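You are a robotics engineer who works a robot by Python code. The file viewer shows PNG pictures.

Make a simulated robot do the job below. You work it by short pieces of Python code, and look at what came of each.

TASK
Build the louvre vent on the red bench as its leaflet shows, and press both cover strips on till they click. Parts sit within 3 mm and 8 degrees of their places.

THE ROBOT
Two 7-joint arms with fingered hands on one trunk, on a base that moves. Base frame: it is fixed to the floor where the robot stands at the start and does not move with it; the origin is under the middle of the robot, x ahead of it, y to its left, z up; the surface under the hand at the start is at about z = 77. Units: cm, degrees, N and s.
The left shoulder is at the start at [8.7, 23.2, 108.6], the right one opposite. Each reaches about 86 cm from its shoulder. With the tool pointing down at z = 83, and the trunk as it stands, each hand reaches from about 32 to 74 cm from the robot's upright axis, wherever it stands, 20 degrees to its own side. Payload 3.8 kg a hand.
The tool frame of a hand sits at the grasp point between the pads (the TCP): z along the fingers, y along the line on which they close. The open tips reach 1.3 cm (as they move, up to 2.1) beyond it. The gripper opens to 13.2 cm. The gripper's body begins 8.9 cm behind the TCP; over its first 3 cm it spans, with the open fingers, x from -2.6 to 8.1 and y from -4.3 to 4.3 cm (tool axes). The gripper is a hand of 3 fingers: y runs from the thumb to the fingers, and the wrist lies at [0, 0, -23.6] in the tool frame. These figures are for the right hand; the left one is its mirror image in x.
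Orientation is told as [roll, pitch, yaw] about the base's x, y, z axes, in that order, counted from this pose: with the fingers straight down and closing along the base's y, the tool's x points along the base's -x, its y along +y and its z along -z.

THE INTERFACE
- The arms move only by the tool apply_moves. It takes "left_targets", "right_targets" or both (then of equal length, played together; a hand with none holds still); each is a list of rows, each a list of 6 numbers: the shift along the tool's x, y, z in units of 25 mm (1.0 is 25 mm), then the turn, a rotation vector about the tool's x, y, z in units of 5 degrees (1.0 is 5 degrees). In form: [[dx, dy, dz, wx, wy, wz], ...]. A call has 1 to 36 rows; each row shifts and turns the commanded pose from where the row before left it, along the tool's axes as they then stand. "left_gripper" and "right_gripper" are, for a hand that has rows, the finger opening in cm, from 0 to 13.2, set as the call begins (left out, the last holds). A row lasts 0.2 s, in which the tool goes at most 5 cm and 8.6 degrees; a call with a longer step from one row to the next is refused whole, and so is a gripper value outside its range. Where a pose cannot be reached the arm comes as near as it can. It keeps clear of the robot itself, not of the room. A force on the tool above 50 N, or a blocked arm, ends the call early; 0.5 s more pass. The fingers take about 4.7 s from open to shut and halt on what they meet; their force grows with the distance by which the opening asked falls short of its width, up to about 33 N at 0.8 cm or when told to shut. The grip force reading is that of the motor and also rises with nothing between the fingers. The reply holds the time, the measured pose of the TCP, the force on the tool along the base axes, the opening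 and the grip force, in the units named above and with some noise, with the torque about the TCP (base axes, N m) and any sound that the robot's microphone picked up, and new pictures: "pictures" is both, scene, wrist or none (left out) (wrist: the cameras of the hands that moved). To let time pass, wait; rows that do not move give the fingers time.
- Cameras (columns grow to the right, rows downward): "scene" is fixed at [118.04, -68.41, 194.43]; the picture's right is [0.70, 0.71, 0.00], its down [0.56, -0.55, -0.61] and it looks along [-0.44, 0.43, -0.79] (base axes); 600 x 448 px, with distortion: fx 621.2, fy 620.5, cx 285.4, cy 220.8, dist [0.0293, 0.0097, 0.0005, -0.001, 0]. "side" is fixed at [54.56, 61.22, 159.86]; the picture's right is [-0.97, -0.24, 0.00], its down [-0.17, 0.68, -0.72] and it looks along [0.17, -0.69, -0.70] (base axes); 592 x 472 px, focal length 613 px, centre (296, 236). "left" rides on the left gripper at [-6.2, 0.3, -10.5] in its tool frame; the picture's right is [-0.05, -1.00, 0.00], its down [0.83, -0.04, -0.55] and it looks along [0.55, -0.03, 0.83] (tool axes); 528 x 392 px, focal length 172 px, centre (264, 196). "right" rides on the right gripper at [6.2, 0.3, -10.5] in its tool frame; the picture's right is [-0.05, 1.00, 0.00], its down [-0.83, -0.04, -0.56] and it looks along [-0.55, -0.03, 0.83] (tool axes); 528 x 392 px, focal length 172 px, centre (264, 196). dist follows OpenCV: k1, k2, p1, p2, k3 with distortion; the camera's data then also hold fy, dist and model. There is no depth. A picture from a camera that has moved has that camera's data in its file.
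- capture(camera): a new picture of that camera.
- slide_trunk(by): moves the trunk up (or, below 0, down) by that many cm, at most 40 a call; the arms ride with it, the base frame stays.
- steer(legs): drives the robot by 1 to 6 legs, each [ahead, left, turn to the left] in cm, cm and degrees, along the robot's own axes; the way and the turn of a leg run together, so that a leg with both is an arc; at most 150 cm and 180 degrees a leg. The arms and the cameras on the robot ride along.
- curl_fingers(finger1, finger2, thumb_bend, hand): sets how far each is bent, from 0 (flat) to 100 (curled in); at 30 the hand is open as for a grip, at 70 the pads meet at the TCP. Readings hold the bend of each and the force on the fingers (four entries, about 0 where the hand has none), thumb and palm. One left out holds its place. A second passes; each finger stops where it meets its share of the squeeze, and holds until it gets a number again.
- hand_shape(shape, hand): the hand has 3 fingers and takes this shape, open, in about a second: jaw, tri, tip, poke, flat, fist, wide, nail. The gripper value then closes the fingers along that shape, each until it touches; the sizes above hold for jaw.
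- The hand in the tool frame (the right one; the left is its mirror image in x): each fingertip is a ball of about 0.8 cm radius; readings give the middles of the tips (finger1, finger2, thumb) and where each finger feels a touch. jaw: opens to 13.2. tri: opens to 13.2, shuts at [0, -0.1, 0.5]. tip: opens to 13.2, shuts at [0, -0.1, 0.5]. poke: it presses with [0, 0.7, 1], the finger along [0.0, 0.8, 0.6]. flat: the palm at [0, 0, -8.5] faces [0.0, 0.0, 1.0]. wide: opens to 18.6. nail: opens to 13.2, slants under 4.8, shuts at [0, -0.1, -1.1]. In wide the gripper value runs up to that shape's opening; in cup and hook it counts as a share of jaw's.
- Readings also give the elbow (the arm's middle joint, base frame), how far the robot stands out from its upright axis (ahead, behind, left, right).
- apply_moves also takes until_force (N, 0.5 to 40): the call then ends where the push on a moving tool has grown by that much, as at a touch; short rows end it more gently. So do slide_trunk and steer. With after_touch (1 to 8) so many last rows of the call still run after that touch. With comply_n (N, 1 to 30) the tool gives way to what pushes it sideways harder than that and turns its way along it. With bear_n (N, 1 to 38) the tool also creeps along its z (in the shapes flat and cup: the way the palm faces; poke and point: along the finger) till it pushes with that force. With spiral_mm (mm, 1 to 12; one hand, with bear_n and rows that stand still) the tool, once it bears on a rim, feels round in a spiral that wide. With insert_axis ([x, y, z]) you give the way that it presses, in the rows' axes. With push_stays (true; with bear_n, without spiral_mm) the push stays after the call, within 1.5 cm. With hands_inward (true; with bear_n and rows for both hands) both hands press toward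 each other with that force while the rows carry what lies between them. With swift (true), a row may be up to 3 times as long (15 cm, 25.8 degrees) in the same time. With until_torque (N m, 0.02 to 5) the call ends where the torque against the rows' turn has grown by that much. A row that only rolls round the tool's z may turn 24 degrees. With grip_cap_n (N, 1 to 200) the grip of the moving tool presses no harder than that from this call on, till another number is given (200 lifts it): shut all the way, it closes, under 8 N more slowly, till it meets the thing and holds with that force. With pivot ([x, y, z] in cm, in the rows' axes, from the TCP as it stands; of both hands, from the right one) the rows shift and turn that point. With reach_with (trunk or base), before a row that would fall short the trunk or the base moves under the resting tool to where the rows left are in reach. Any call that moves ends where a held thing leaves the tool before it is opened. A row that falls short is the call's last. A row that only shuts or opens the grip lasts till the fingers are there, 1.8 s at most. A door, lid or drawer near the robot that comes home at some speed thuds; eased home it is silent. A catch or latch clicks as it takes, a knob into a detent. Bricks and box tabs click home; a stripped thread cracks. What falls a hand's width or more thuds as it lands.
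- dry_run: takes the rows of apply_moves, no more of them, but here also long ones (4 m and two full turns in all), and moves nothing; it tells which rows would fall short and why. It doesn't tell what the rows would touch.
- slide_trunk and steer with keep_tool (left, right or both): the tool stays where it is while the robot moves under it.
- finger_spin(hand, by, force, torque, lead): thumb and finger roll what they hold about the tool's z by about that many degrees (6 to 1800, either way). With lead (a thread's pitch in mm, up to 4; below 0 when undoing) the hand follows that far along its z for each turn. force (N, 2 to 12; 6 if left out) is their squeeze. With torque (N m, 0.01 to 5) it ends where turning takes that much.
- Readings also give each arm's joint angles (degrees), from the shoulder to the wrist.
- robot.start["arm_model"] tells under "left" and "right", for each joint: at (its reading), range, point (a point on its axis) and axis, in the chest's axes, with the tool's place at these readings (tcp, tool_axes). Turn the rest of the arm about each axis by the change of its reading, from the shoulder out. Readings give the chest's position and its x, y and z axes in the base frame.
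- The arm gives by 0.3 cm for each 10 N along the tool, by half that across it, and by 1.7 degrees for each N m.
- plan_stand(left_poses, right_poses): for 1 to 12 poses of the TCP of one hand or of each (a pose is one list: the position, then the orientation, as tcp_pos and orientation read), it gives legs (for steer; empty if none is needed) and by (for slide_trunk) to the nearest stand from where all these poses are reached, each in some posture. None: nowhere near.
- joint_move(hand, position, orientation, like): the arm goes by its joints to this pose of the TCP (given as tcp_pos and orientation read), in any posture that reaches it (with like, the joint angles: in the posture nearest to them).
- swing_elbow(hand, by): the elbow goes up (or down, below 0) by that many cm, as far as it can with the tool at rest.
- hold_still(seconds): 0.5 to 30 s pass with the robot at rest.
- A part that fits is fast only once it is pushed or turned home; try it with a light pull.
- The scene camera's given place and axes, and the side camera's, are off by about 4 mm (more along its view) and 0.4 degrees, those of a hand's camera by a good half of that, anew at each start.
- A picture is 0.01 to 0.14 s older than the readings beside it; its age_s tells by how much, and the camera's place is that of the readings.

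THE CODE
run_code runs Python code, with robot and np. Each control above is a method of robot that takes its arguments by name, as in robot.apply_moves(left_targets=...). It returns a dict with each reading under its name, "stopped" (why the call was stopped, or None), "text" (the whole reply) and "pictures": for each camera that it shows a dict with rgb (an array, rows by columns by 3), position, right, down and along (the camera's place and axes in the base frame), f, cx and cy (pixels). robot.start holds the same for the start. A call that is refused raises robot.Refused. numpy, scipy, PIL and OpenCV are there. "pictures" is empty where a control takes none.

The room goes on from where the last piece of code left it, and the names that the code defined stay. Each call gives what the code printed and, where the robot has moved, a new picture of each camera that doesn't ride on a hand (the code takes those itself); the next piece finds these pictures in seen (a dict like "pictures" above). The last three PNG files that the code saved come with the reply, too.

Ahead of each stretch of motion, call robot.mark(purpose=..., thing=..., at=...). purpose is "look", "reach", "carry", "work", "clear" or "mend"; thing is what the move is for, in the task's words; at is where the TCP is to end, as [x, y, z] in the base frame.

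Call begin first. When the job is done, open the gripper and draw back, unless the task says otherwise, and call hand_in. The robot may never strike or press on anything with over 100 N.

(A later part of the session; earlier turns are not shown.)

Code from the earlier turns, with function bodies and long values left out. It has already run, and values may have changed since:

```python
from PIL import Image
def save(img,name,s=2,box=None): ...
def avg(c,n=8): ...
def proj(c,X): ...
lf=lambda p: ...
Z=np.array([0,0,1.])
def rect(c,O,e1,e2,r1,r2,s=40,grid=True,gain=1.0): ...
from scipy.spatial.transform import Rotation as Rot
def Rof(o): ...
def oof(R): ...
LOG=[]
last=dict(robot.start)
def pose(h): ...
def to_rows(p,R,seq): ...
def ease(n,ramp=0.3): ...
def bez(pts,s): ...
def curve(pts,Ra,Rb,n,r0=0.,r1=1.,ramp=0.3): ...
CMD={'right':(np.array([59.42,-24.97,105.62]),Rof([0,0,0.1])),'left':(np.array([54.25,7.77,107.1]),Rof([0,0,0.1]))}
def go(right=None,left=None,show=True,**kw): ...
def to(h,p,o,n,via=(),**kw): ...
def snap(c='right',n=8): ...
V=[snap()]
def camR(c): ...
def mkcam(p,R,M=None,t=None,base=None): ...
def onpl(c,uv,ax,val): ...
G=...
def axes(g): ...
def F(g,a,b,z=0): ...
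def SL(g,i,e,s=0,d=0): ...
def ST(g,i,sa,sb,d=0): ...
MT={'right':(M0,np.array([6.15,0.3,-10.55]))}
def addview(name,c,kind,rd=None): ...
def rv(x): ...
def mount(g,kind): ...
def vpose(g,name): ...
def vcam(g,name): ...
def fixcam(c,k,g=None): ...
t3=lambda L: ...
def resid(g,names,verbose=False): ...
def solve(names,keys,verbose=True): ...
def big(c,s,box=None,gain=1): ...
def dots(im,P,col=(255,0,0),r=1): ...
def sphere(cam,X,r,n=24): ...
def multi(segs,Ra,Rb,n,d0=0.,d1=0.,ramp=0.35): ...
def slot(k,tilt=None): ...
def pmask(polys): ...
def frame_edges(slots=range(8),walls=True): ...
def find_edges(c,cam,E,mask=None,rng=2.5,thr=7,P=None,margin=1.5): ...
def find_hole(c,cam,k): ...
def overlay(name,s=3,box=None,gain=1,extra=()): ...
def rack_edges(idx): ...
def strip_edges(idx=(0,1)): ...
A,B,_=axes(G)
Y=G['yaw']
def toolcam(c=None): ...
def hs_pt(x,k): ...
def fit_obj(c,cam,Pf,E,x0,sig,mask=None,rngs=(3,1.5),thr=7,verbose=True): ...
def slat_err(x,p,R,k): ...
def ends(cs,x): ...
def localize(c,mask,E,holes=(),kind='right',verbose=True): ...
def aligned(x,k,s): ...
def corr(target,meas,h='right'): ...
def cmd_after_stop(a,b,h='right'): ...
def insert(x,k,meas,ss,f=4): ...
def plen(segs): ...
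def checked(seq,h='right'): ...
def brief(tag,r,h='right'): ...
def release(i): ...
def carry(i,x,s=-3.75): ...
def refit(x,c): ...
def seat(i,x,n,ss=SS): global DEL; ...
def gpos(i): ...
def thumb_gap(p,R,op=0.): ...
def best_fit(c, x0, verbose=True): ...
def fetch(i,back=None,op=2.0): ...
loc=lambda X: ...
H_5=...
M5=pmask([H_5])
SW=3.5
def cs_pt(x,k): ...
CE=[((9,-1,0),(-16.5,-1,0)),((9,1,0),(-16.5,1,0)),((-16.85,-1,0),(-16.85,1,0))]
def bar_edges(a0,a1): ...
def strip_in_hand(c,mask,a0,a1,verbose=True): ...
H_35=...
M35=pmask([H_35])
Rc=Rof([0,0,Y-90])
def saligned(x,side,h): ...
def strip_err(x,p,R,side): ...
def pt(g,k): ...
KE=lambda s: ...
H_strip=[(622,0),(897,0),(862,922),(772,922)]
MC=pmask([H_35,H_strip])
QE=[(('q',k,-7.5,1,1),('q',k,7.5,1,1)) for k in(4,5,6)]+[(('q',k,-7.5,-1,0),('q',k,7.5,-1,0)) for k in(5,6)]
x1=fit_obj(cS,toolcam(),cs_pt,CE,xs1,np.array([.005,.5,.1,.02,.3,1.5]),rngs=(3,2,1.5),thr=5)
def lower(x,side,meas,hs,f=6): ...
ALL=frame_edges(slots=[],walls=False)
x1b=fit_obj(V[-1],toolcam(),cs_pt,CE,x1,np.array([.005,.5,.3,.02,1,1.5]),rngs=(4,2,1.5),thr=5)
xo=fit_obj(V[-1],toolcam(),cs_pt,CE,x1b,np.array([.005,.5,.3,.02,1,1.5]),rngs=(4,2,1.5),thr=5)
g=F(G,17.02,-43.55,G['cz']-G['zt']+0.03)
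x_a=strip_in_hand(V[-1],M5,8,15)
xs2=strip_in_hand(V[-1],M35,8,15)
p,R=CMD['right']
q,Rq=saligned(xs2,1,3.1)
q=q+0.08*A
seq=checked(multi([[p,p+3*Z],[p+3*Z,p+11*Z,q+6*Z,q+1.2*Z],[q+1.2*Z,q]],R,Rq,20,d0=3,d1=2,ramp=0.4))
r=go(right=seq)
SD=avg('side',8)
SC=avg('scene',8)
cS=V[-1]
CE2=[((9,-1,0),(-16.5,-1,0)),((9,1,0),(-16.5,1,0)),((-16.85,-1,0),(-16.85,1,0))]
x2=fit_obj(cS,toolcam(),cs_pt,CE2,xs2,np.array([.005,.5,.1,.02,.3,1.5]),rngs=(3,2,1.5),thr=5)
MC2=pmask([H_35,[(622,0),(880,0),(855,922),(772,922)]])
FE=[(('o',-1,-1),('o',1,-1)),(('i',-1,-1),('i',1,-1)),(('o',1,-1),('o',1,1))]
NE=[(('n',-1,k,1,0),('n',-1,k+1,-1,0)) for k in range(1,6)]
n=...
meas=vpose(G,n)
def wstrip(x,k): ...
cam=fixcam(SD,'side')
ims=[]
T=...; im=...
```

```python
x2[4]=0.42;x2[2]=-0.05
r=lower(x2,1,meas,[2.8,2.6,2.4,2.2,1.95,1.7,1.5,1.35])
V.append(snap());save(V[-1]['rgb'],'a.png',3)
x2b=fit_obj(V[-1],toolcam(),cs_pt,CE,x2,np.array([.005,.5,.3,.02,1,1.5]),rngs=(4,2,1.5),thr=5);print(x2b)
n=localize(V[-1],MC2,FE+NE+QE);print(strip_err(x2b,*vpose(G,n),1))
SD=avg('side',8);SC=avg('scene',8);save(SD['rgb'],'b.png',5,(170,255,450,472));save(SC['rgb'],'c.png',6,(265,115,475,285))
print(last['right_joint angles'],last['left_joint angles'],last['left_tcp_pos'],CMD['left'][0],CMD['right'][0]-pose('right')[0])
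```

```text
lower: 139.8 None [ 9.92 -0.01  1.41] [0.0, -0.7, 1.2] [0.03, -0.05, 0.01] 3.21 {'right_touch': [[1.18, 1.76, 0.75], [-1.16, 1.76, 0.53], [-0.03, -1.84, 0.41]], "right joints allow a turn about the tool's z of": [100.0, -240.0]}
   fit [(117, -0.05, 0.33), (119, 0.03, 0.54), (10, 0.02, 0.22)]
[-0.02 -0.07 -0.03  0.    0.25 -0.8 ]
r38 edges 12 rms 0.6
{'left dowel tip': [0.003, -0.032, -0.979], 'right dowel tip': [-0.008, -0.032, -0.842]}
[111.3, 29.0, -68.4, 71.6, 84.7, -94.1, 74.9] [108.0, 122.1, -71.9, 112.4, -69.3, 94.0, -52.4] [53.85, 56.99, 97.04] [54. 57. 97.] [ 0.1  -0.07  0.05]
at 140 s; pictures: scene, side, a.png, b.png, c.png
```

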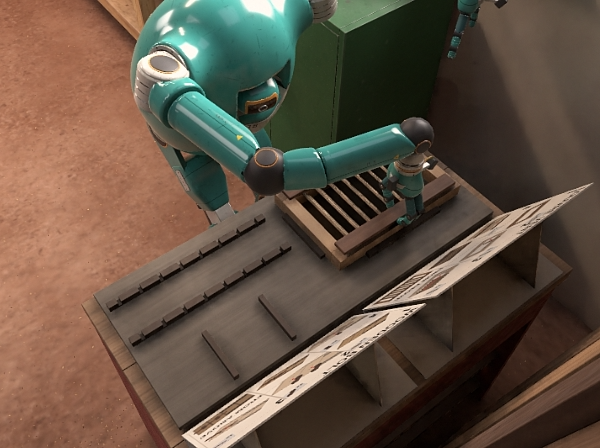

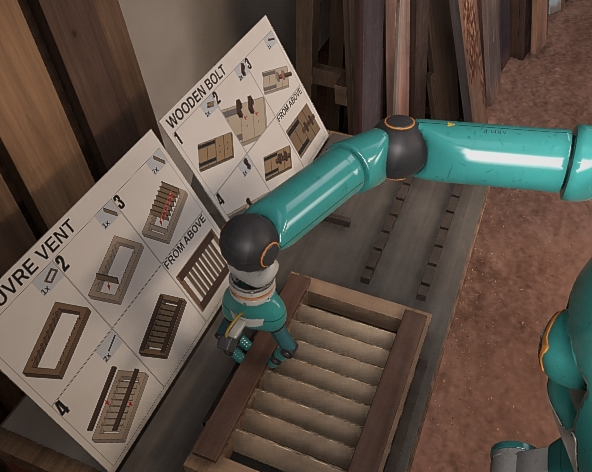

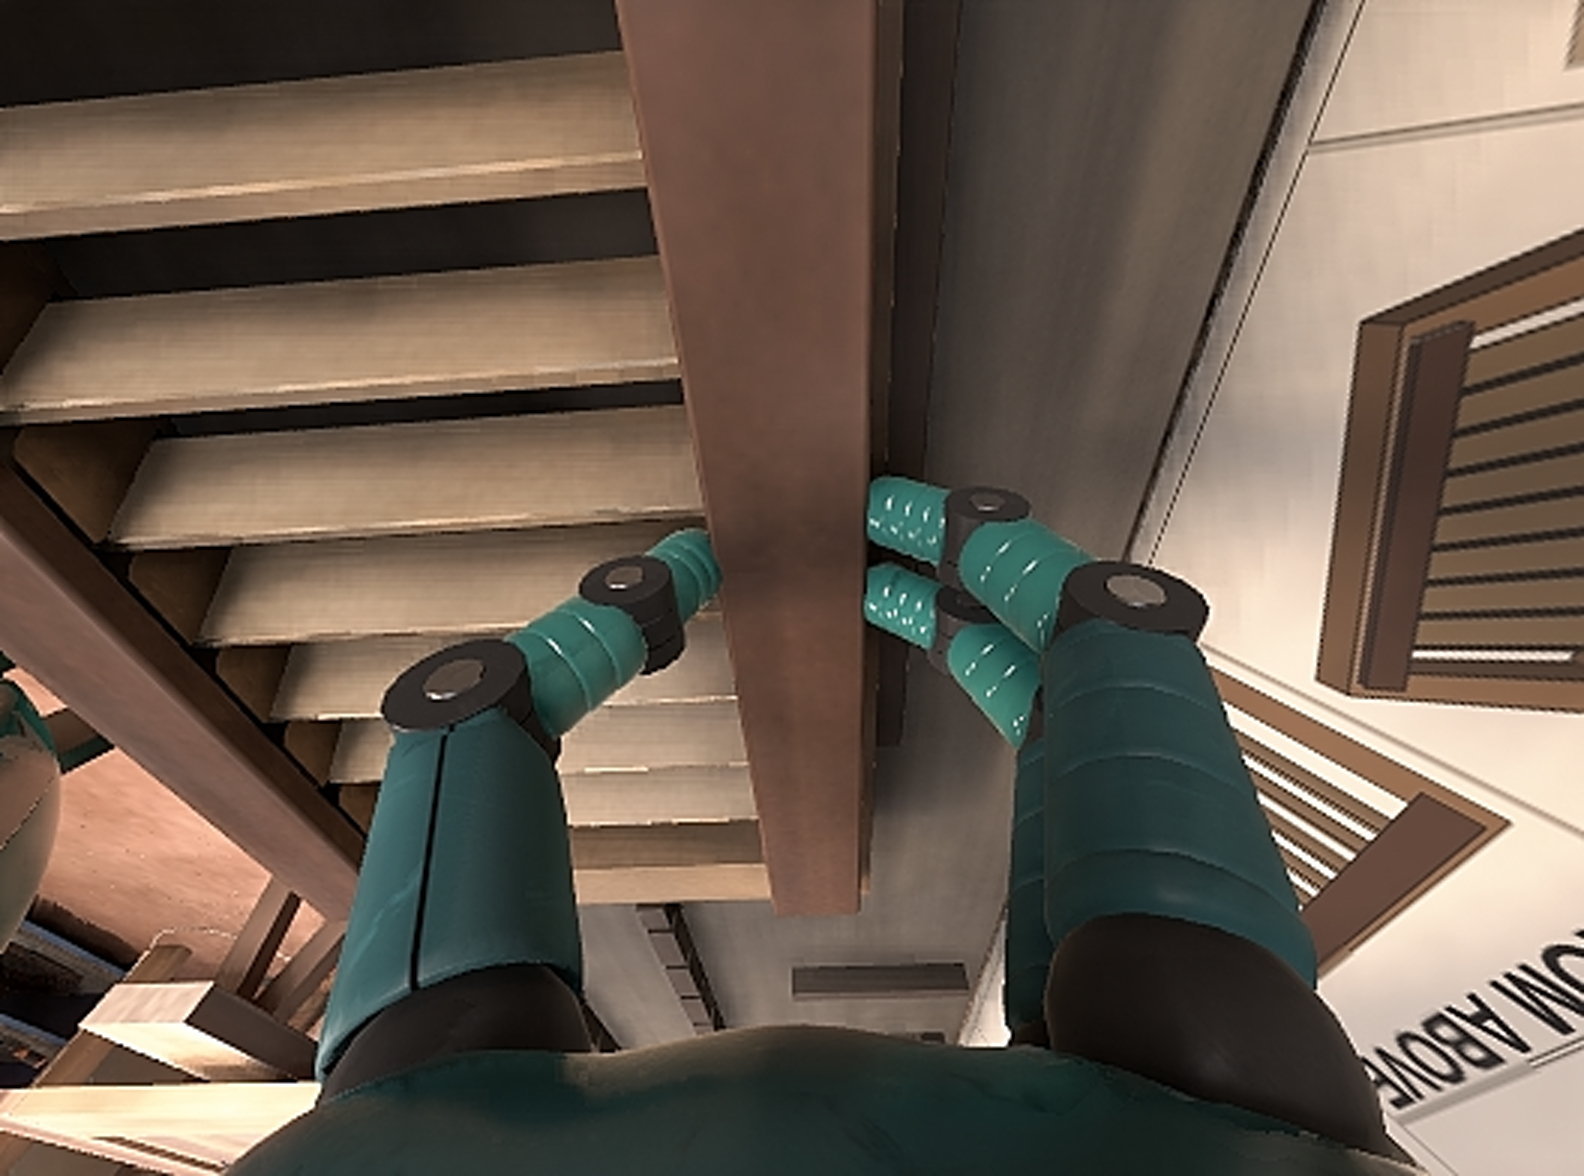

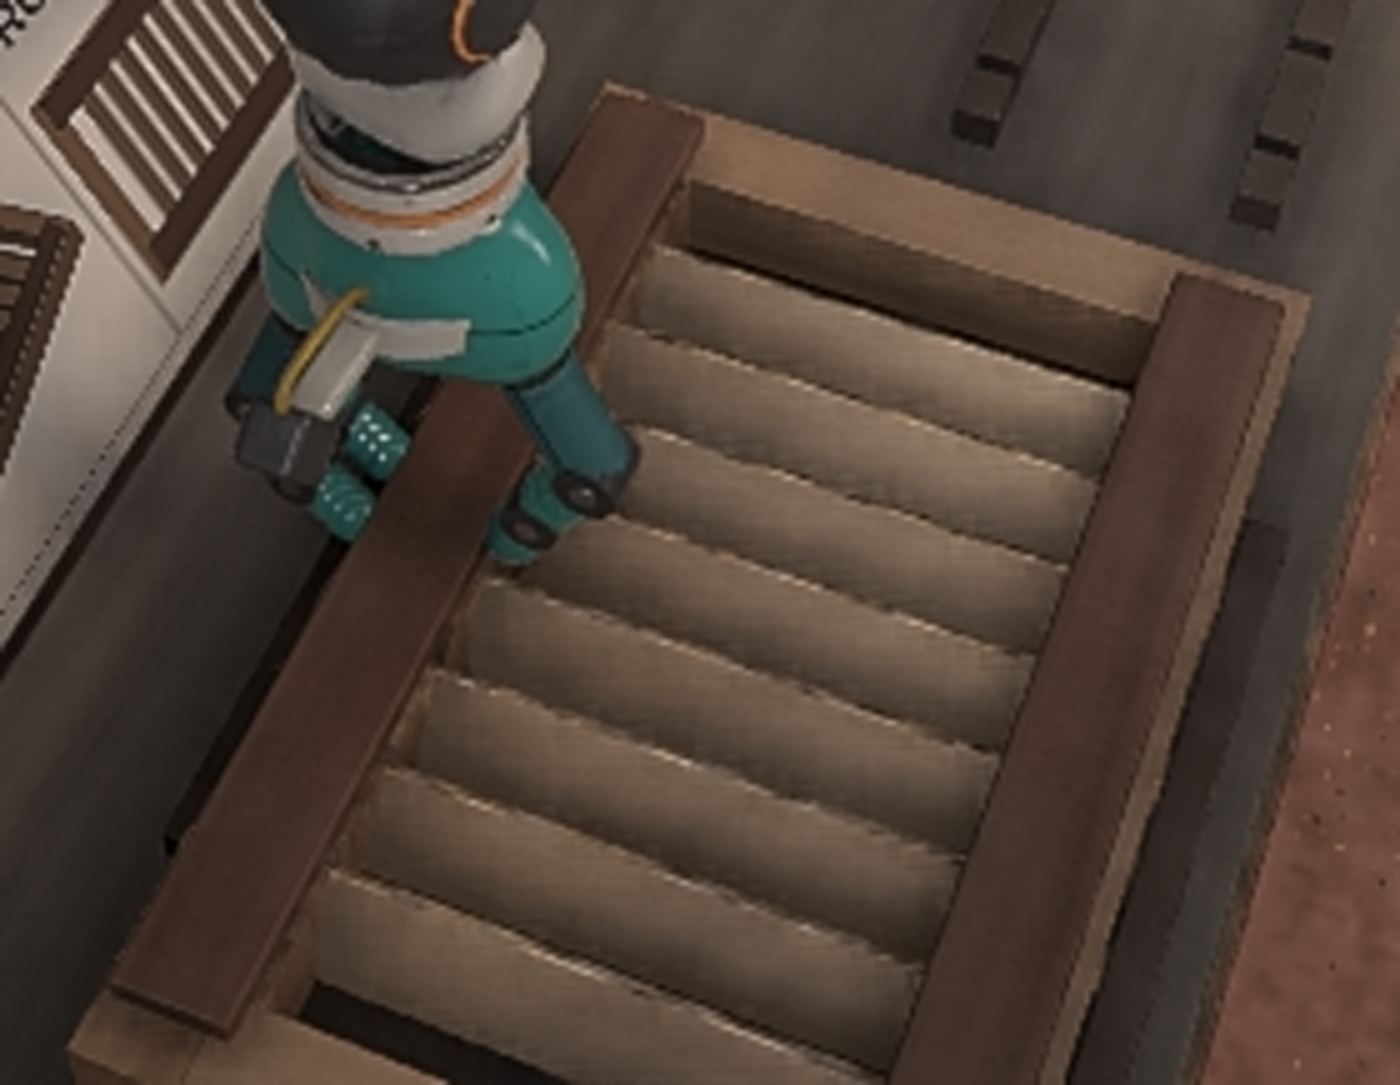

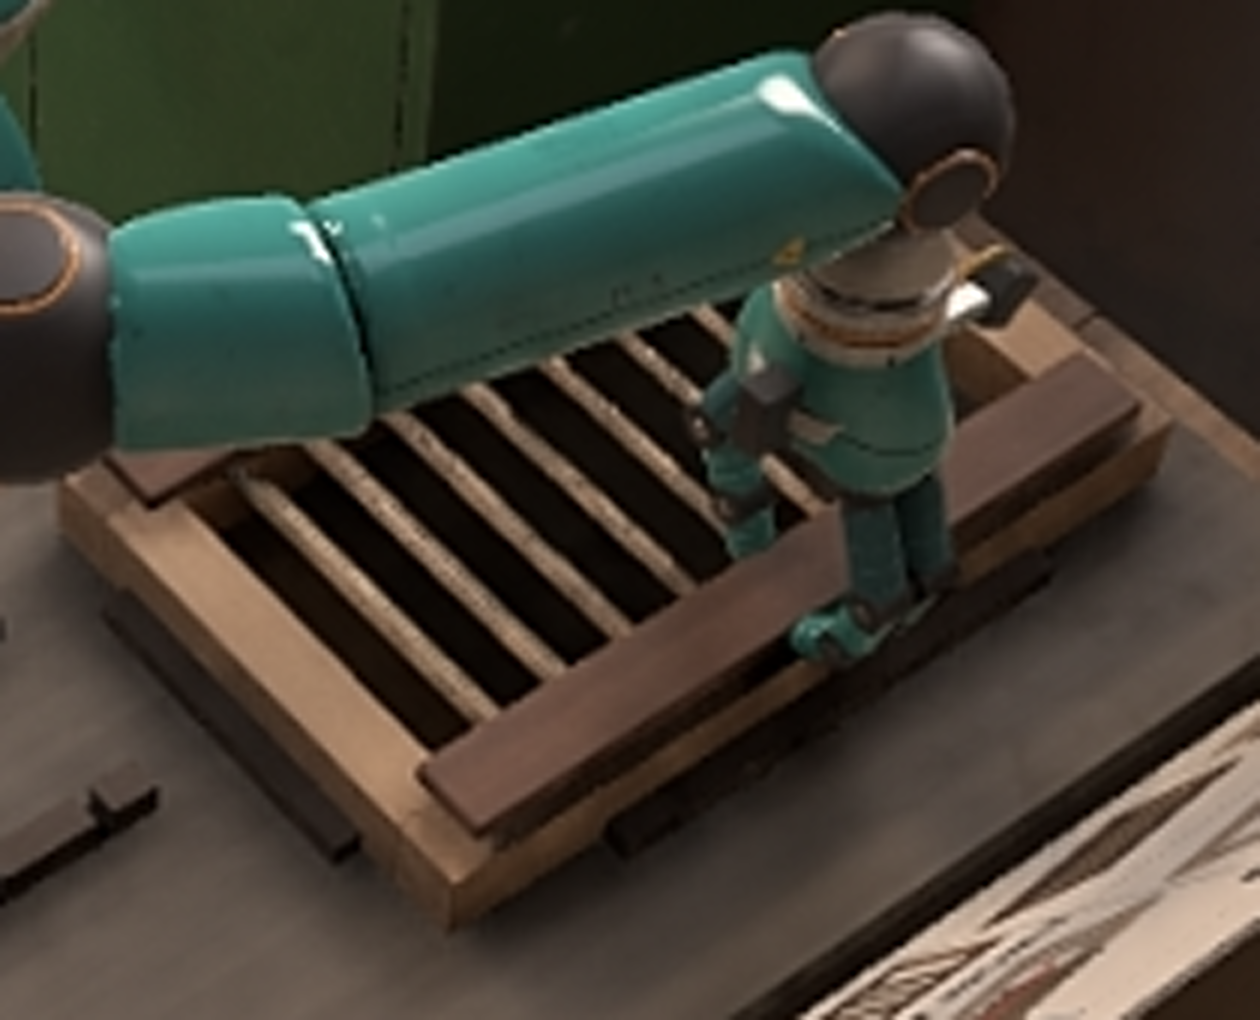

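```python
p,R=CMD['right'];robot.mark(purpose='clear',thing='second cover strip',at=(p+2.5*Z).tolist())
r=go(right=[CMD['right']],right_gripper=5.6,show=False);brief('open',r)
Vo=snap(n=4);SDa=avg('side',8);SCa=avg('scene',8)
Rl_=Rof([0,0,Y+90]);N=23
tr=F(G,G['ha'],-12,3.1);tl=F(G,G['ha'],12,3.1)
p1=p+2.2*Z
rs=[(p+0.9*Z,R),(p1,R)]+multi([[p1,p1+1.5*Z,tr+2.5*Z,tr]],R,Rc,N-2,ramp=0.15)
pl,Rl=CMD['left'];ls=multi([[pl,tl+[-6,12,12],tl+7*Z,tl]],Rl,Rl_,N,d1=2,ramp=0.4)
t=robot.dry_run(left_targets=to_rows(*CMD['left'],ls),right_targets=to_rows(*CMD['right'],rs))['text'];print(t)
assert 'every row is in reach' in t
robot.mark(purpose='reach',thing='second cover strip',at=tr.tolist())
r=go(right=rs,left=ls,right_gripper=0,left_gripper=0,grip_cap_n=200,show=False);brief('R',r);brief('L',r,'left')
print(loc(r['right_tcp_pos']),loc(r['left_tcp_pos']),r['right_fingertips'],r['left_fingertips'])
Rb=snap(n=4);Lb=snap('left',4);save(Rb['rgb'],'a.png',2);save(Lb['rgb'],'b.png',2);SC=avg('scene',6);save(SC['rgb'],'c.png',6,(265,115,475,285))
```

```text
open 141.2 None pos [73.01, 11.46, 83.55] ori [0.0, -0.4, -98.8] F [-0.24, -0.03, 0.53] w 5.53 0.0 {}
every row is in reach
left fingertips at the last pose, as now bent (base frame): [[67.4, 25.5, 84.8], [67.1, 23.2, 84.8], [82.0, 22.3, 84.9]]
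right fingertips at the last pose, as now bent (base frame): [[74.8, 0.4, 84.7], [74.5, -2.0, 84.7], [67.5, 0.2, 84.9]]
R 146.3 None pos [71.14, -0.35, 85.07] ori [0.0, -0.1, -97.9] F [-0.2, 0.7, -0.7] w 0.0 3.0 {}
L 146.3 None pos [74.56, 23.28, 85.19] ori [0.1, -0.1, 82.0] F [-0.2, 0.6, -0.3] w 0.01 12.0 {}
[  9.62 -11.96   2.88] [ 9.73 11.92  3.  ] [[1.17, 0.38, 0.55], [-1.11, 0.45, 0.54], [-0.04, -0.35, 0.38]] [[-1.23, 0.52, 0.54], [1.26, 0.51, 0.61], [0.05, -0.76, 0.39]]
at 146 s; pictures: scene, side, a.png, b.png, c.png
```

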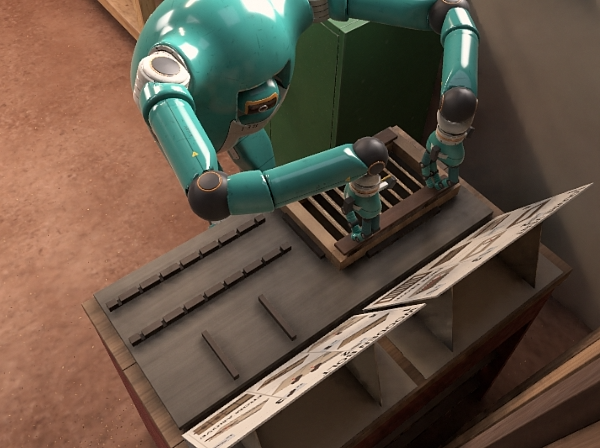

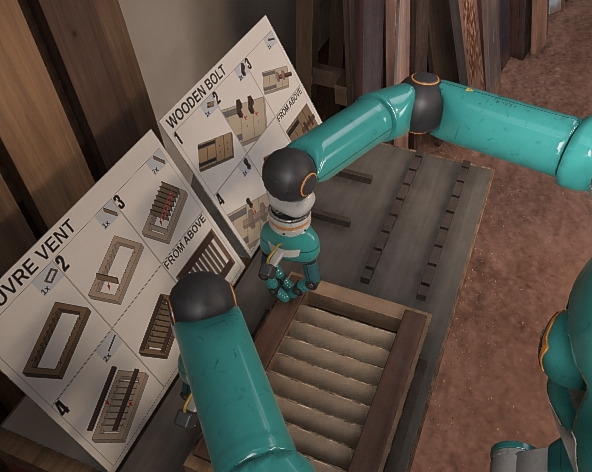

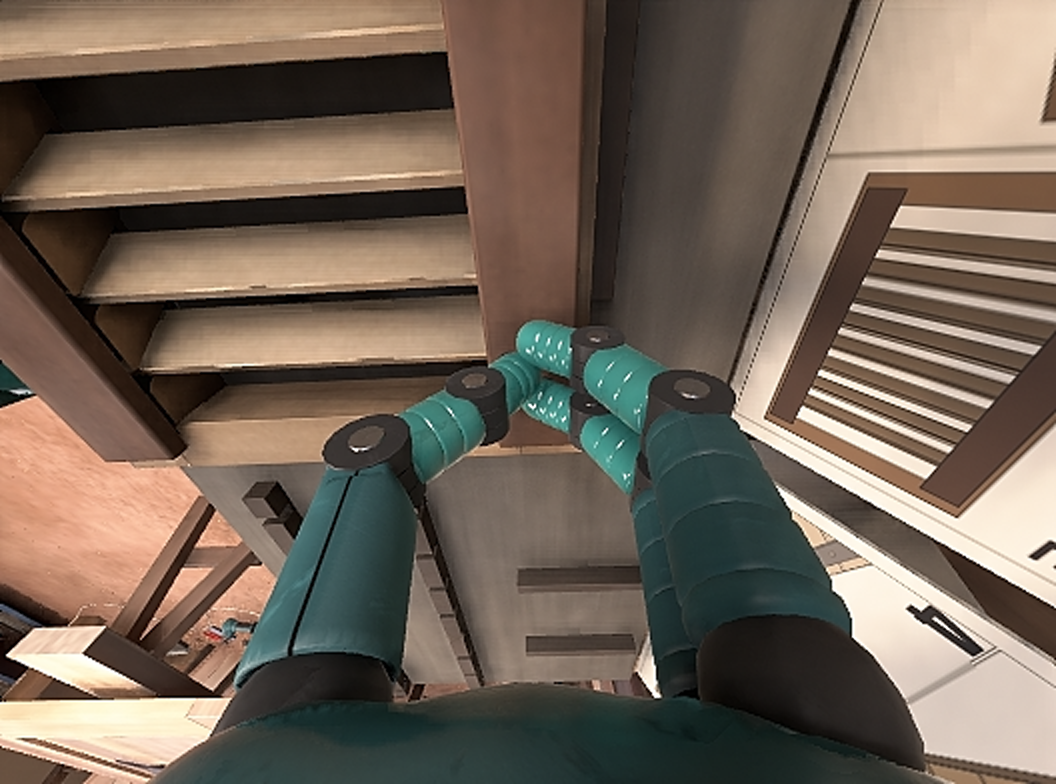

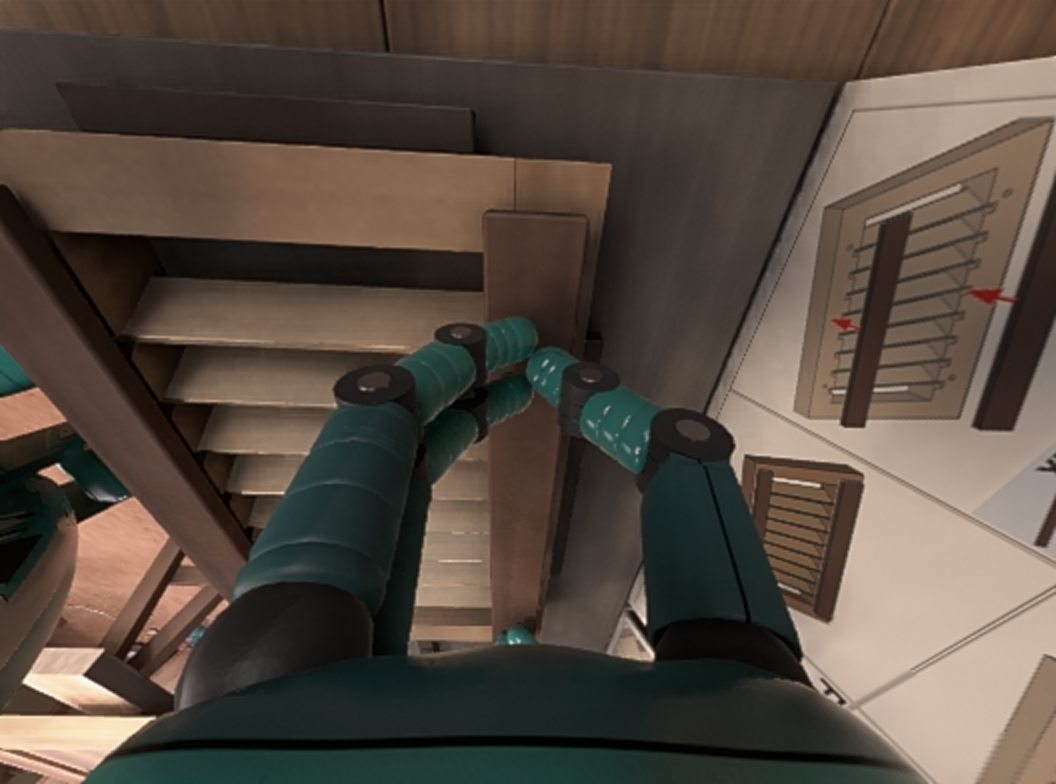

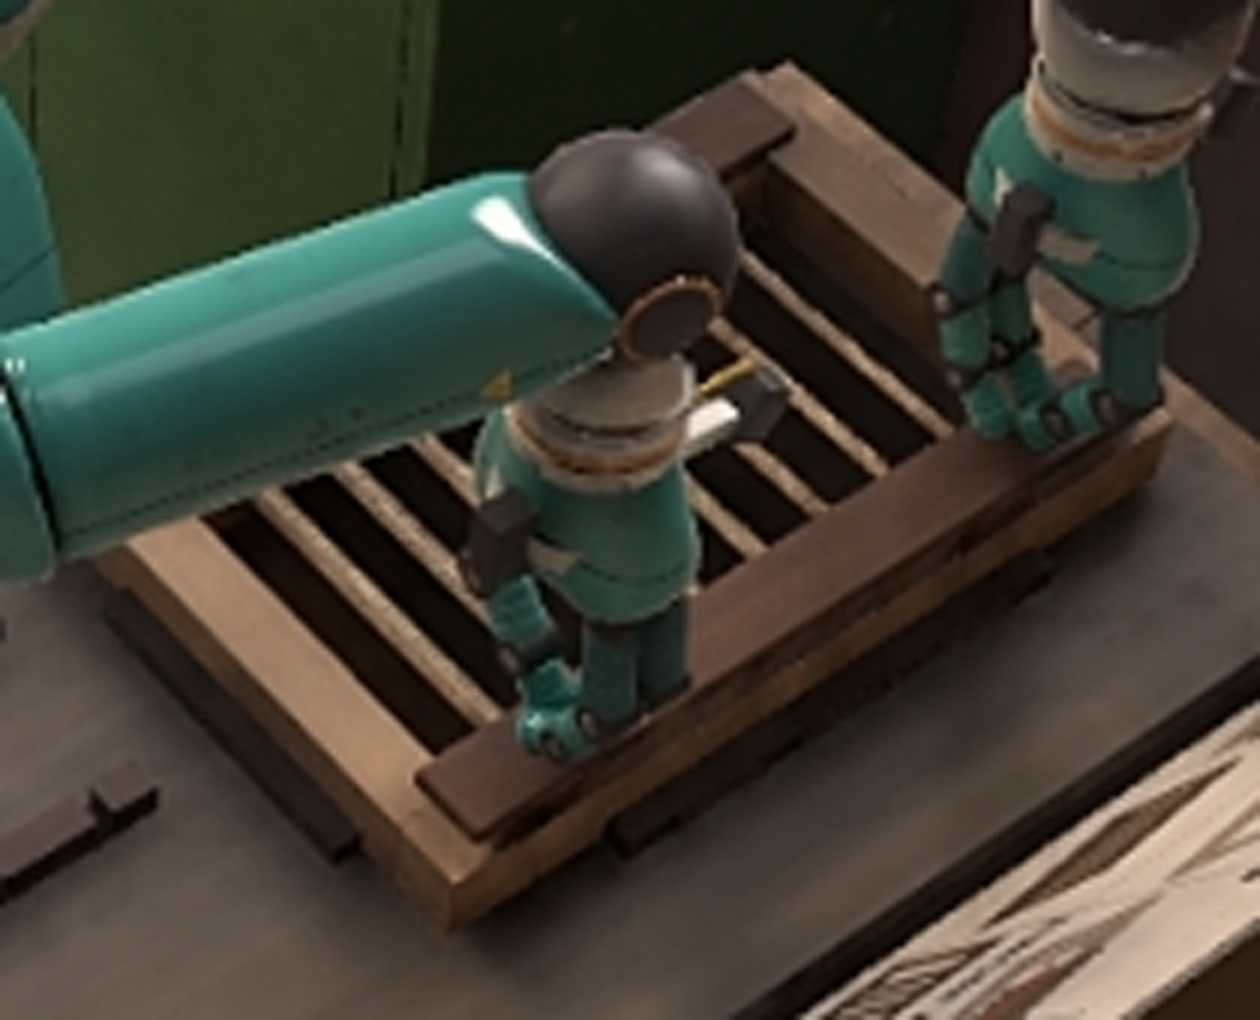

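```python
robot.mark(purpose='work',thing='second cover strip',at=F(G,G['ha'],-12,2.0).tolist())
C0=dict(CMD)
r=go(right=[CMD['right']]*9,left=[CMD['left']]*9,bear_n=25,show=False)
print(r['text'])
print(loc(r['right_tcp_pos']),loc(r['left_tcp_pos']))
Rb2=snap(n=4);Lb2=snap('left',4);save(Rb2['rgb'],'a.png',2);save(Lb2['rgb'],'b.png',2);SC=avg('scene',6);save(SC['rgb'],'c.png',6,(265,115,475,285))
```

```text
time_s: 148.2
left_tcp_pos: [74.22, 23.4, 84.23]
left_orientation: [-0.3, -0.1, 82.0]
left_wrist_force: [-8.9, 4.0, 24.8]
left_mean force: [-4.46, 2.79, 15.91]
left_ft_torque: [0.07, 0.01, 0.03]
left_grip_width: 0.01
left_grip_force: 32.8
left_shape: jaw
left_bend: [75.0, 75.0, 77.0]
left_finger forces: [0.0, 0.1, 0.0, 0.0, 0.0, 0.1]
left_fingertips: [[-1.19, -0.2, 0.05], [1.21, -0.16, 0.03], [0.03, 0.09, -0.04]]
left_joint angles: [110.2, 54.8, -75.7, 86.2, -87.1, 87.5, 47.8]
left_elbow: [55.02, 46.01, 108.89]
right_tcp_pos: [71.48, -0.35, 84.02]
right_orientation: [1.1, 0.1, -98.2]
right_wrist_force: [7.8, -2.2, 23.5]
right_mean force: [5.59, -1.78, 15.55]
right_ft_torque: [-0.05, -0.04, 0.02]
right_grip_width: 0.0
right_grip_force: 33.0
right_shape: jaw
right_bend: [74.0, 74.0, 74.0]
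right_finger forces: [0.0, 0.0, 0.0, 0.1, 0.0, 0.0]
right_fingertips: [[1.19, 0.02, 0.12], [-1.23, -0.02, 0.12], [0.08, 0.33, -0.1]]
right_joint angles: [104.9, 49.3, -65.8, 91.6, 86.3, -93.8, 73.1]
right_elbow: [55.9, -26.15, 105.46]
left joints allow a turn about the tool's z of: [220.0, -120.0]
right joints allow a turn about the tool's z of: [100.0, -240.0]
trunk travel left (down, up): [-36.9, 11.3]
robot x, y, heading: [17.04, 9.36, 0.2]
stands out: [62.5, 28.0, 44.0, 41.8]
chest position: [20.91, 9.05, 106.76]
chest axes: [[0.8892, 0.0016, -0.4576], [-0.0019, 1.0, -0.0001], [0.4576, 0.0009, 0.8892]]
heard: snap
[  9.95 -11.91   1.83] [ 9.38 11.99  2.04]
at 148 s; pictures: scene, side, a.png, b.png, c.png
```

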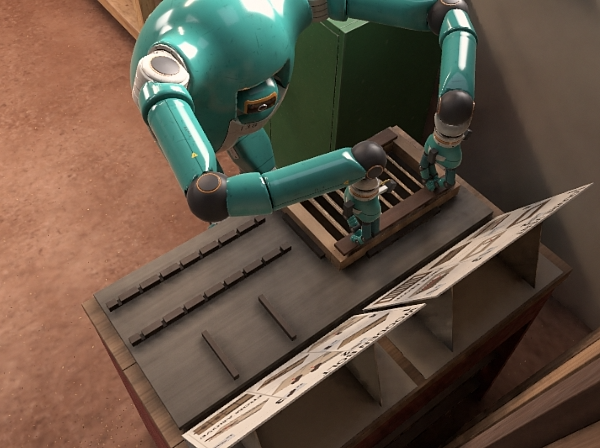

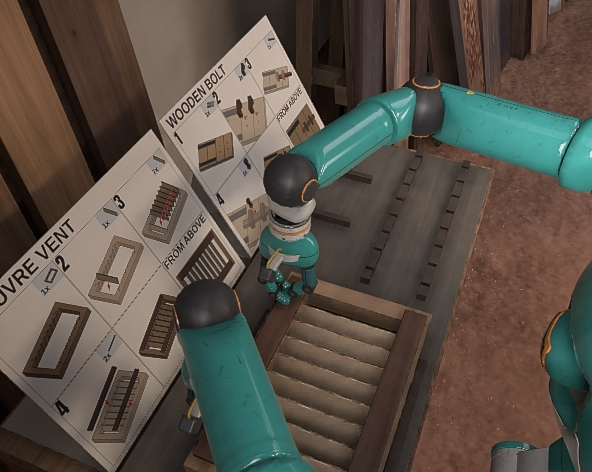

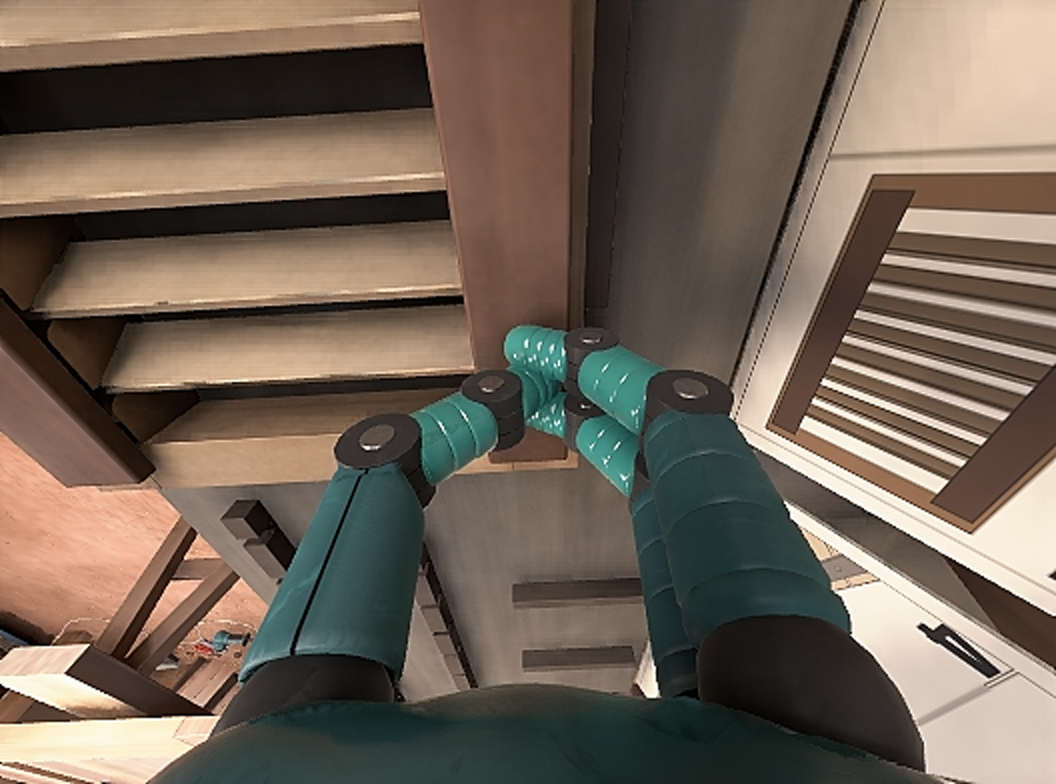

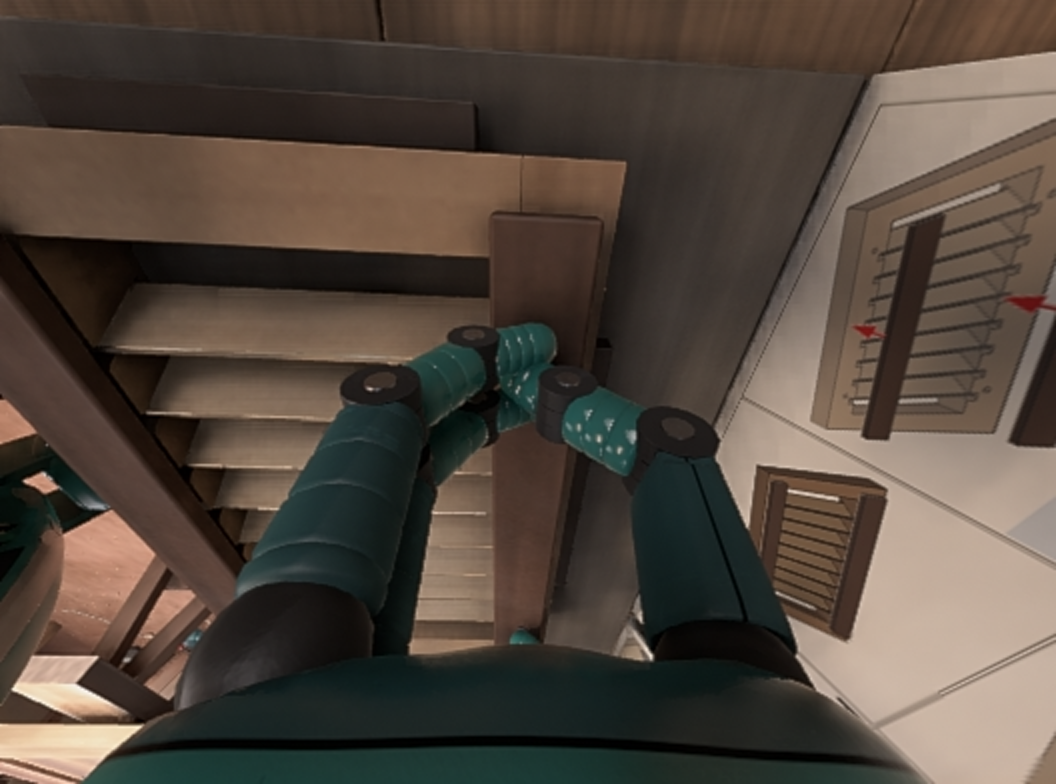

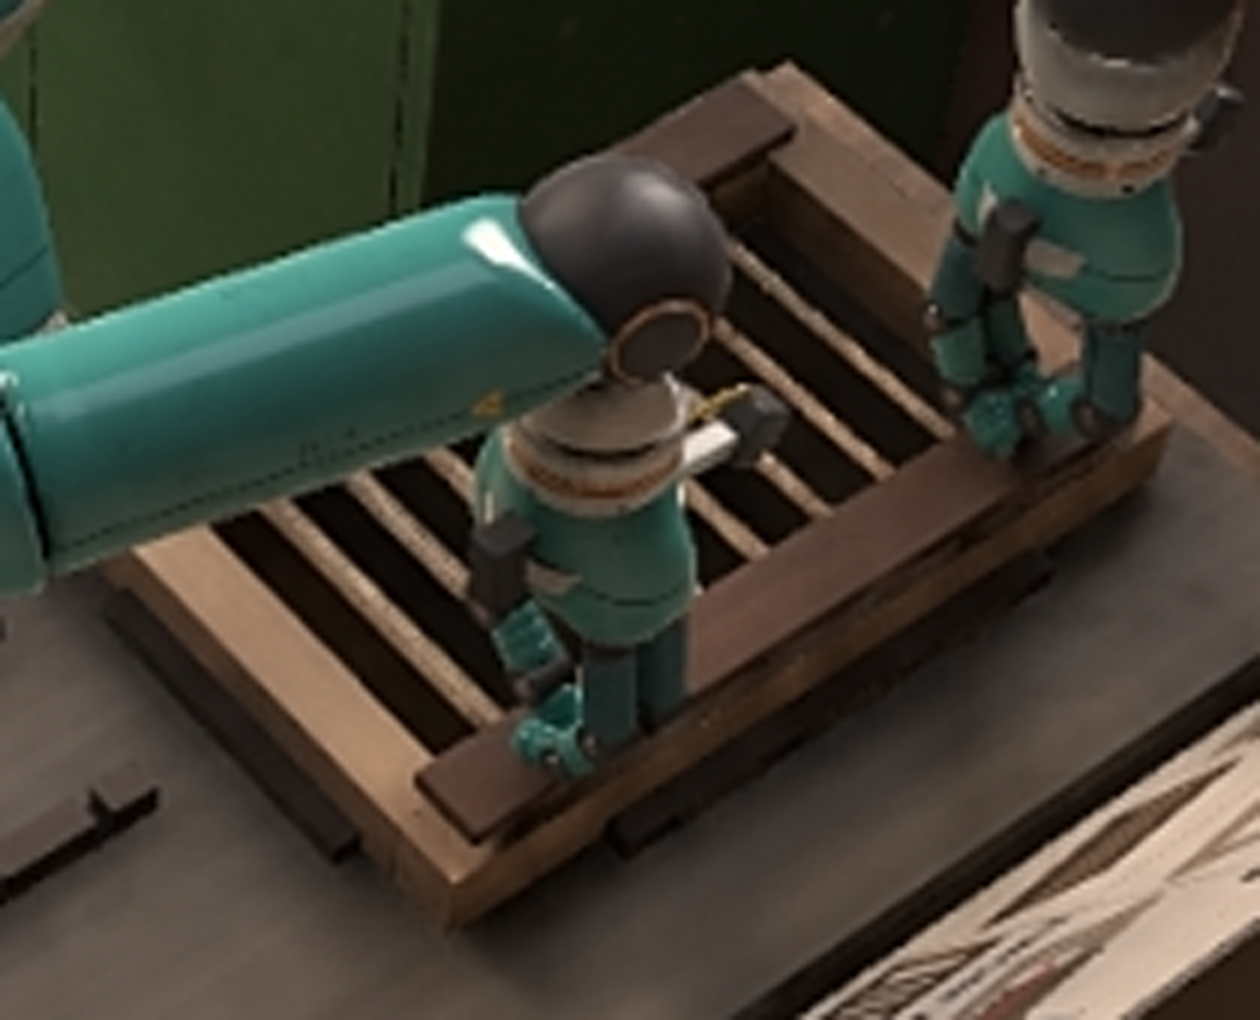

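```python
print([(l['time_s'],l['heard']) for l in LOG if 'heard' in l])
mir=lambda P:[(1584-x,y) for x,y in P]
H_tight=[(720,520),(640,560),(570,615),(450,660),(335,1020),(300,1110),(210,1176),(1400,1176),(1390,1080),(1290,930),(1125,590),(1030,545),(950,480),(750,470),(750,620),(800,660),(870,690),(955,750),(975,1040),(600,1045),(640,760),(790,665),(775,600)]
HL=[(820,470),(660,480),(500,560),(350,880),(200,1050),(0,1140),(0,1176),(1584,1176),(1210,1030),(1110,640),(900,540),(850,520)]
HLhole=[(740,660),(800,650),(880,690),(960,740),(975,975),(630,975),(660,730)]
def lmask(extra=()):
    m=pmask([HL,*extra]);return m
def strip_pose(c,cam,side,mask,ends=(-1,1),h0=1.1,rngs=(4,2,1.5),thr=5,u=(-16.5,16.5),verbose=True):
    E=[((u[0],-1,0),(u[1],-1,0)),((u[0],1,0),(u[1],1,0))]+[((16.9*e,-1,0),(16.9*e,1,0)) for e in ends]
    return fit_obj(c,cam,wstrip,E,[side*G['ha'],0,h0,0,0,0],np.array([.1,.03,1,.02,.8,.3]),mask,rngs=rngs,thr=thr,verbose=verbose)
for nm,c in(('before',Lb),('after',Lb2)):
    E=[(('o',-1,1),('o',1,1)),(('i',-1,1),('i',1,1)),(('o',1,1),('o',1,-1))]
    n=localize(c,lmask(),E,kind='left');cam=vcam(G,n)
    x=strip_pose(c,cam,1,lmask(),ends=(1,));print('L',nm,x,'top at +15',loc(wstrip(x,(15,0,0))),loc(vpose(G,n)[0]))
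for nm,c in(('before',Rb),('after',Rb2)):
    E=[(('o',-1,-1),('o',1,-1)),(('i',-1,-1),('i',1,-1)),(('o',1,1),('o',1,-1))]+[(('q',k,-7.5,1,1),('q',k,7.5,1,1)) for k in(0,1,2)]+[(('q',k,-7.5,-1,0),('q',k,7.5,-1,0)) for k in(2,3)]
    n=localize(c,pmask([H_tight]),E);cam=vcam(G,n)
    x=strip_pose(c,cam,1,pmask([H_tight]),ends=(-1,),u=(-16.5,-2));print('R',nm,x,'top at -8',loc(wstrip(x,(-8,0,0))),loc(vpose(G,n)[0]))
SD=avg('side',8);SC=avg('scene',8)
Image.fromarray(np.vstack([rect(fixcam(c,'scene'),F(G,11.55,0,0),B,-Z,(-19,19),(-8,4),38,gain=1.8) for c in (SCa,SC)])).save('a.png')
```

```text
[(148.2, 'snap')]
r39 edges 3 rms 0.21
   fit [(13, -0.02, 0.19), (20, 0.01, 0.19), (19, 0.2, 0.79)]
L before [ 9.76  0.1   0.83  0.    0.1  -0.13] top at +15 [ 9.73 15.1   0.86] [ 9.64 12.09  2.91]
r40 edges 3 rms 0.21
   fit [(17, 0.01, 0.33), (23, 0.09, 0.45), (20, 0.17, 0.84)]
L after [ 9.81  0.09  0.79 -0.   -0.1  -0.08] top at +15 [ 9.79 15.09  0.76] [ 9.39 12.03  1.88]
r41 edges 7 rms 0.65
   fit [(61, 0.02, 0.31), (60, -0.0, 0.18)]
R before [9.74 0.   0.99 0.   0.13 0.03] top at -8 [ 9.74 -8.    0.97] [  9.66 -11.95   3.05]
r42 edges 7 rms 0.66
   fit [(66, 0.08, 0.39), (61, -0.05, 0.26), (8, 0.04, 0.17)]
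R after [ 9.72 -0.01  0.82 -0.   -0.65  0.01] top at -8 [ 9.72 -8.01  0.91] [  9.98 -11.93   1.99]
at 148 s; pictures: a.png
```

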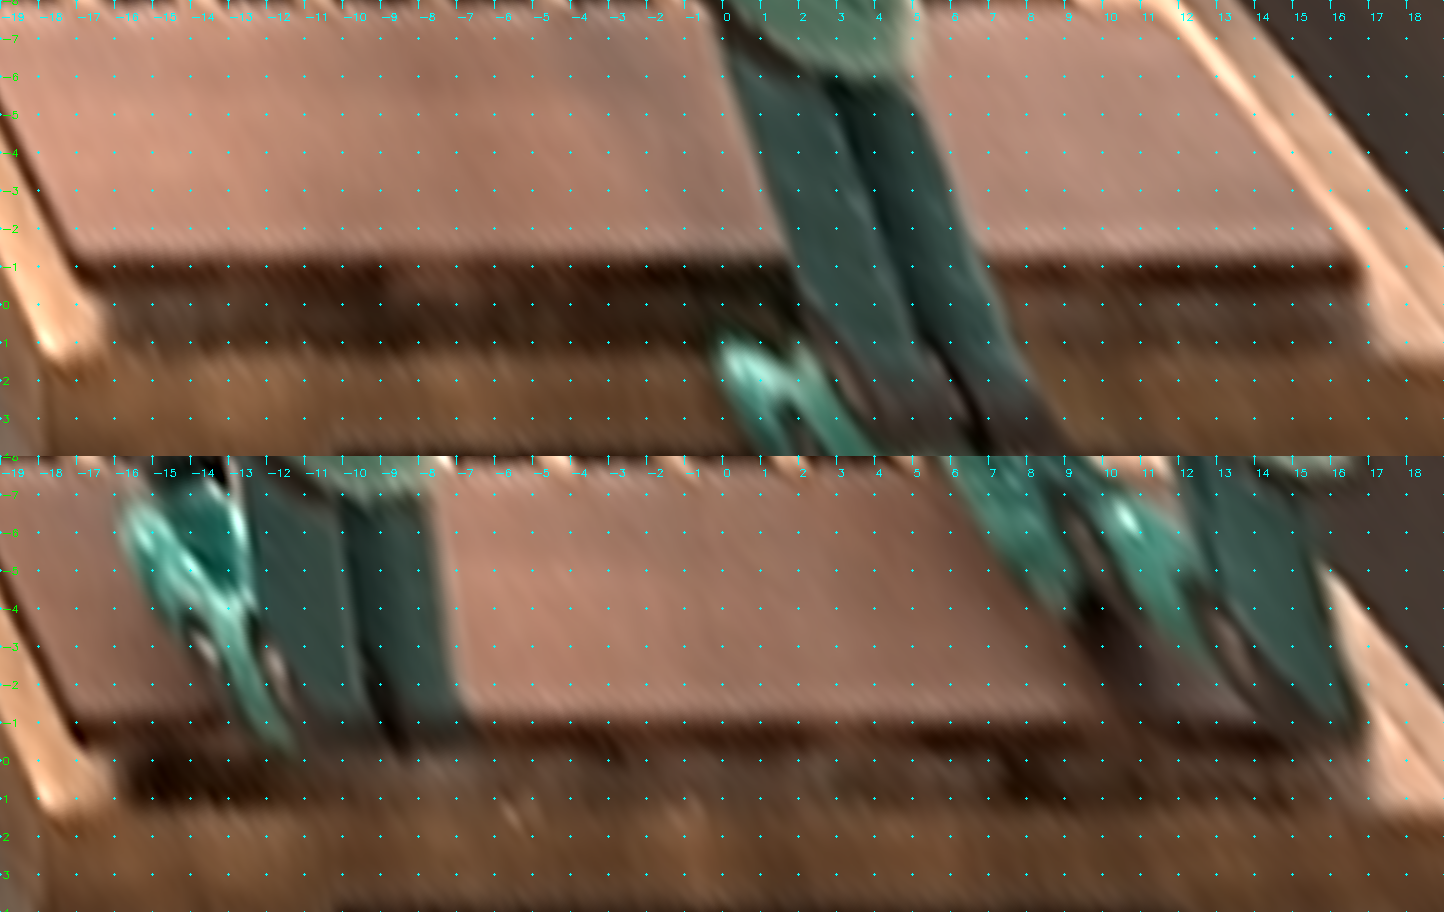

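```python
def campose(h):
    c=robot.capture(camera=h)['pictures'][h];M,t=MT[h];R=Rot.from_matrix(camR(c)@M.T).as_matrix();return c['position']-R@t,R
for h in('right','left'):
    p,R=campose(h);print(h,loc(p),oof(R));CMD[h]=(np.r_[C0[h][0][:2],p[2]+0.1],C0[h][1])
seqs={}
for h,b in(('right',-12),('left',12)):
    p,R=CMD[h];t_=F(G,-G['ha']+0.15,b,3.2)
    seqs[h]=multi([[p,p+1.2*Z],[p+1.2*Z,p+4.5*Z,t_+3.5*Z,t_]],R,R,13,ramp=0.35)
t=robot.dry_run(left_targets=to_rows(*CMD['left'],seqs['left']),right_targets=to_rows(*CMD['right'],seqs['right']))['text'];print(t)
assert 'every row is in reach' in t
for line in t.split('\n')[1:]:
    if 'fingertips' in line:
        tips=np.array([loc(x) for x in eval(line.split('): ')[1])]);print(tips);assert abs(tips[:,0].mean()+9.8)<0.6 and tips[:,2].min()>2.4
robot.mark(purpose='reach',thing='first cover strip',at=seqs['right'][-1][0].tolist())
r=go(right=seqs['right'],left=seqs['left'],show=False);brief('R',r);brief('L',r,'left');print(loc(r['right_tcp_pos']),loc(r['left_tcp_pos']),r.get('heard'));assert not r['stopped']
Rc1=snap(n=4);Lc1=snap('left',4);SCb=avg('scene',8)
robot.mark(purpose='work',thing='first cover strip',at=F(G,-G['ha'],-12,2.0).tolist())
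C0=dict(CMD)
r=go(right=[CMD['right']]*10,left=[CMD['left']]*10,bear_n=25,show=False);brief('R',r);brief('L',r,'left')
print(r['right_wrist_force'],r['left_wrist_force'],loc(r['right_tcp_pos']),loc(r['left_tcp_pos']),r['right_fingertips'],r['left_fingertips'])
Rc2=snap(n=4);Lc2=snap('left',4);save(np.clip(Rc2['f32']*1.5,0,255).astype(np.uint8),'a.png',3);save(np.clip(Lc2['f32']*1.7,0,255).astype(np.uint8),'b.png',3);SC=avg('scene',8)
Image.fromarray(np.vstack([rect(fixcam(c,'scene'),F(G,-8.05,0,0),B,-Z,(-19,19),(-8,4),38,gain=1.8) for c in (SCb,SC)])).save('c.png')
```

```text
right [ 10.01 -11.88   1.9 ] [  1.08   0.03 -98.03]
left [ 9.48 11.94  1.98] [-0.36 -0.19 82.06]
every row is in reach
left fingertips at the last pose, as now bent (base frame): [[55.6, 27.2, 83.9], [55.3, 24.8, 83.9], [55.2, 26.0, 84.1]]
right fingertips at the last pose, as now bent (base frame): [[52.1, 3.5, 83.9], [51.7, 1.2, 83.9], [52.2, 2.3, 84.1]]
[[-9.59 13.18  1.71]
 [-9.55 10.76  1.71]
 [-9.82 11.93  1.91]]
Traceback (most recent call last):
  File "code46", line 14, in <module>
    tips=np.array([loc(x) for x in eval(line.split('): ')[1])]);print(tips);assert abs(tips[:,0].mean()+9.8)<0.6 and tips[:,2].min()>2.4
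                                                                                   ^^^^^^^^^^^^^^^^^^^^^^^^^^^^^^^^^^^^^^^^^^^^^^^^^^^^^
AssertionError
at 148 s; pictures: scene, side
```

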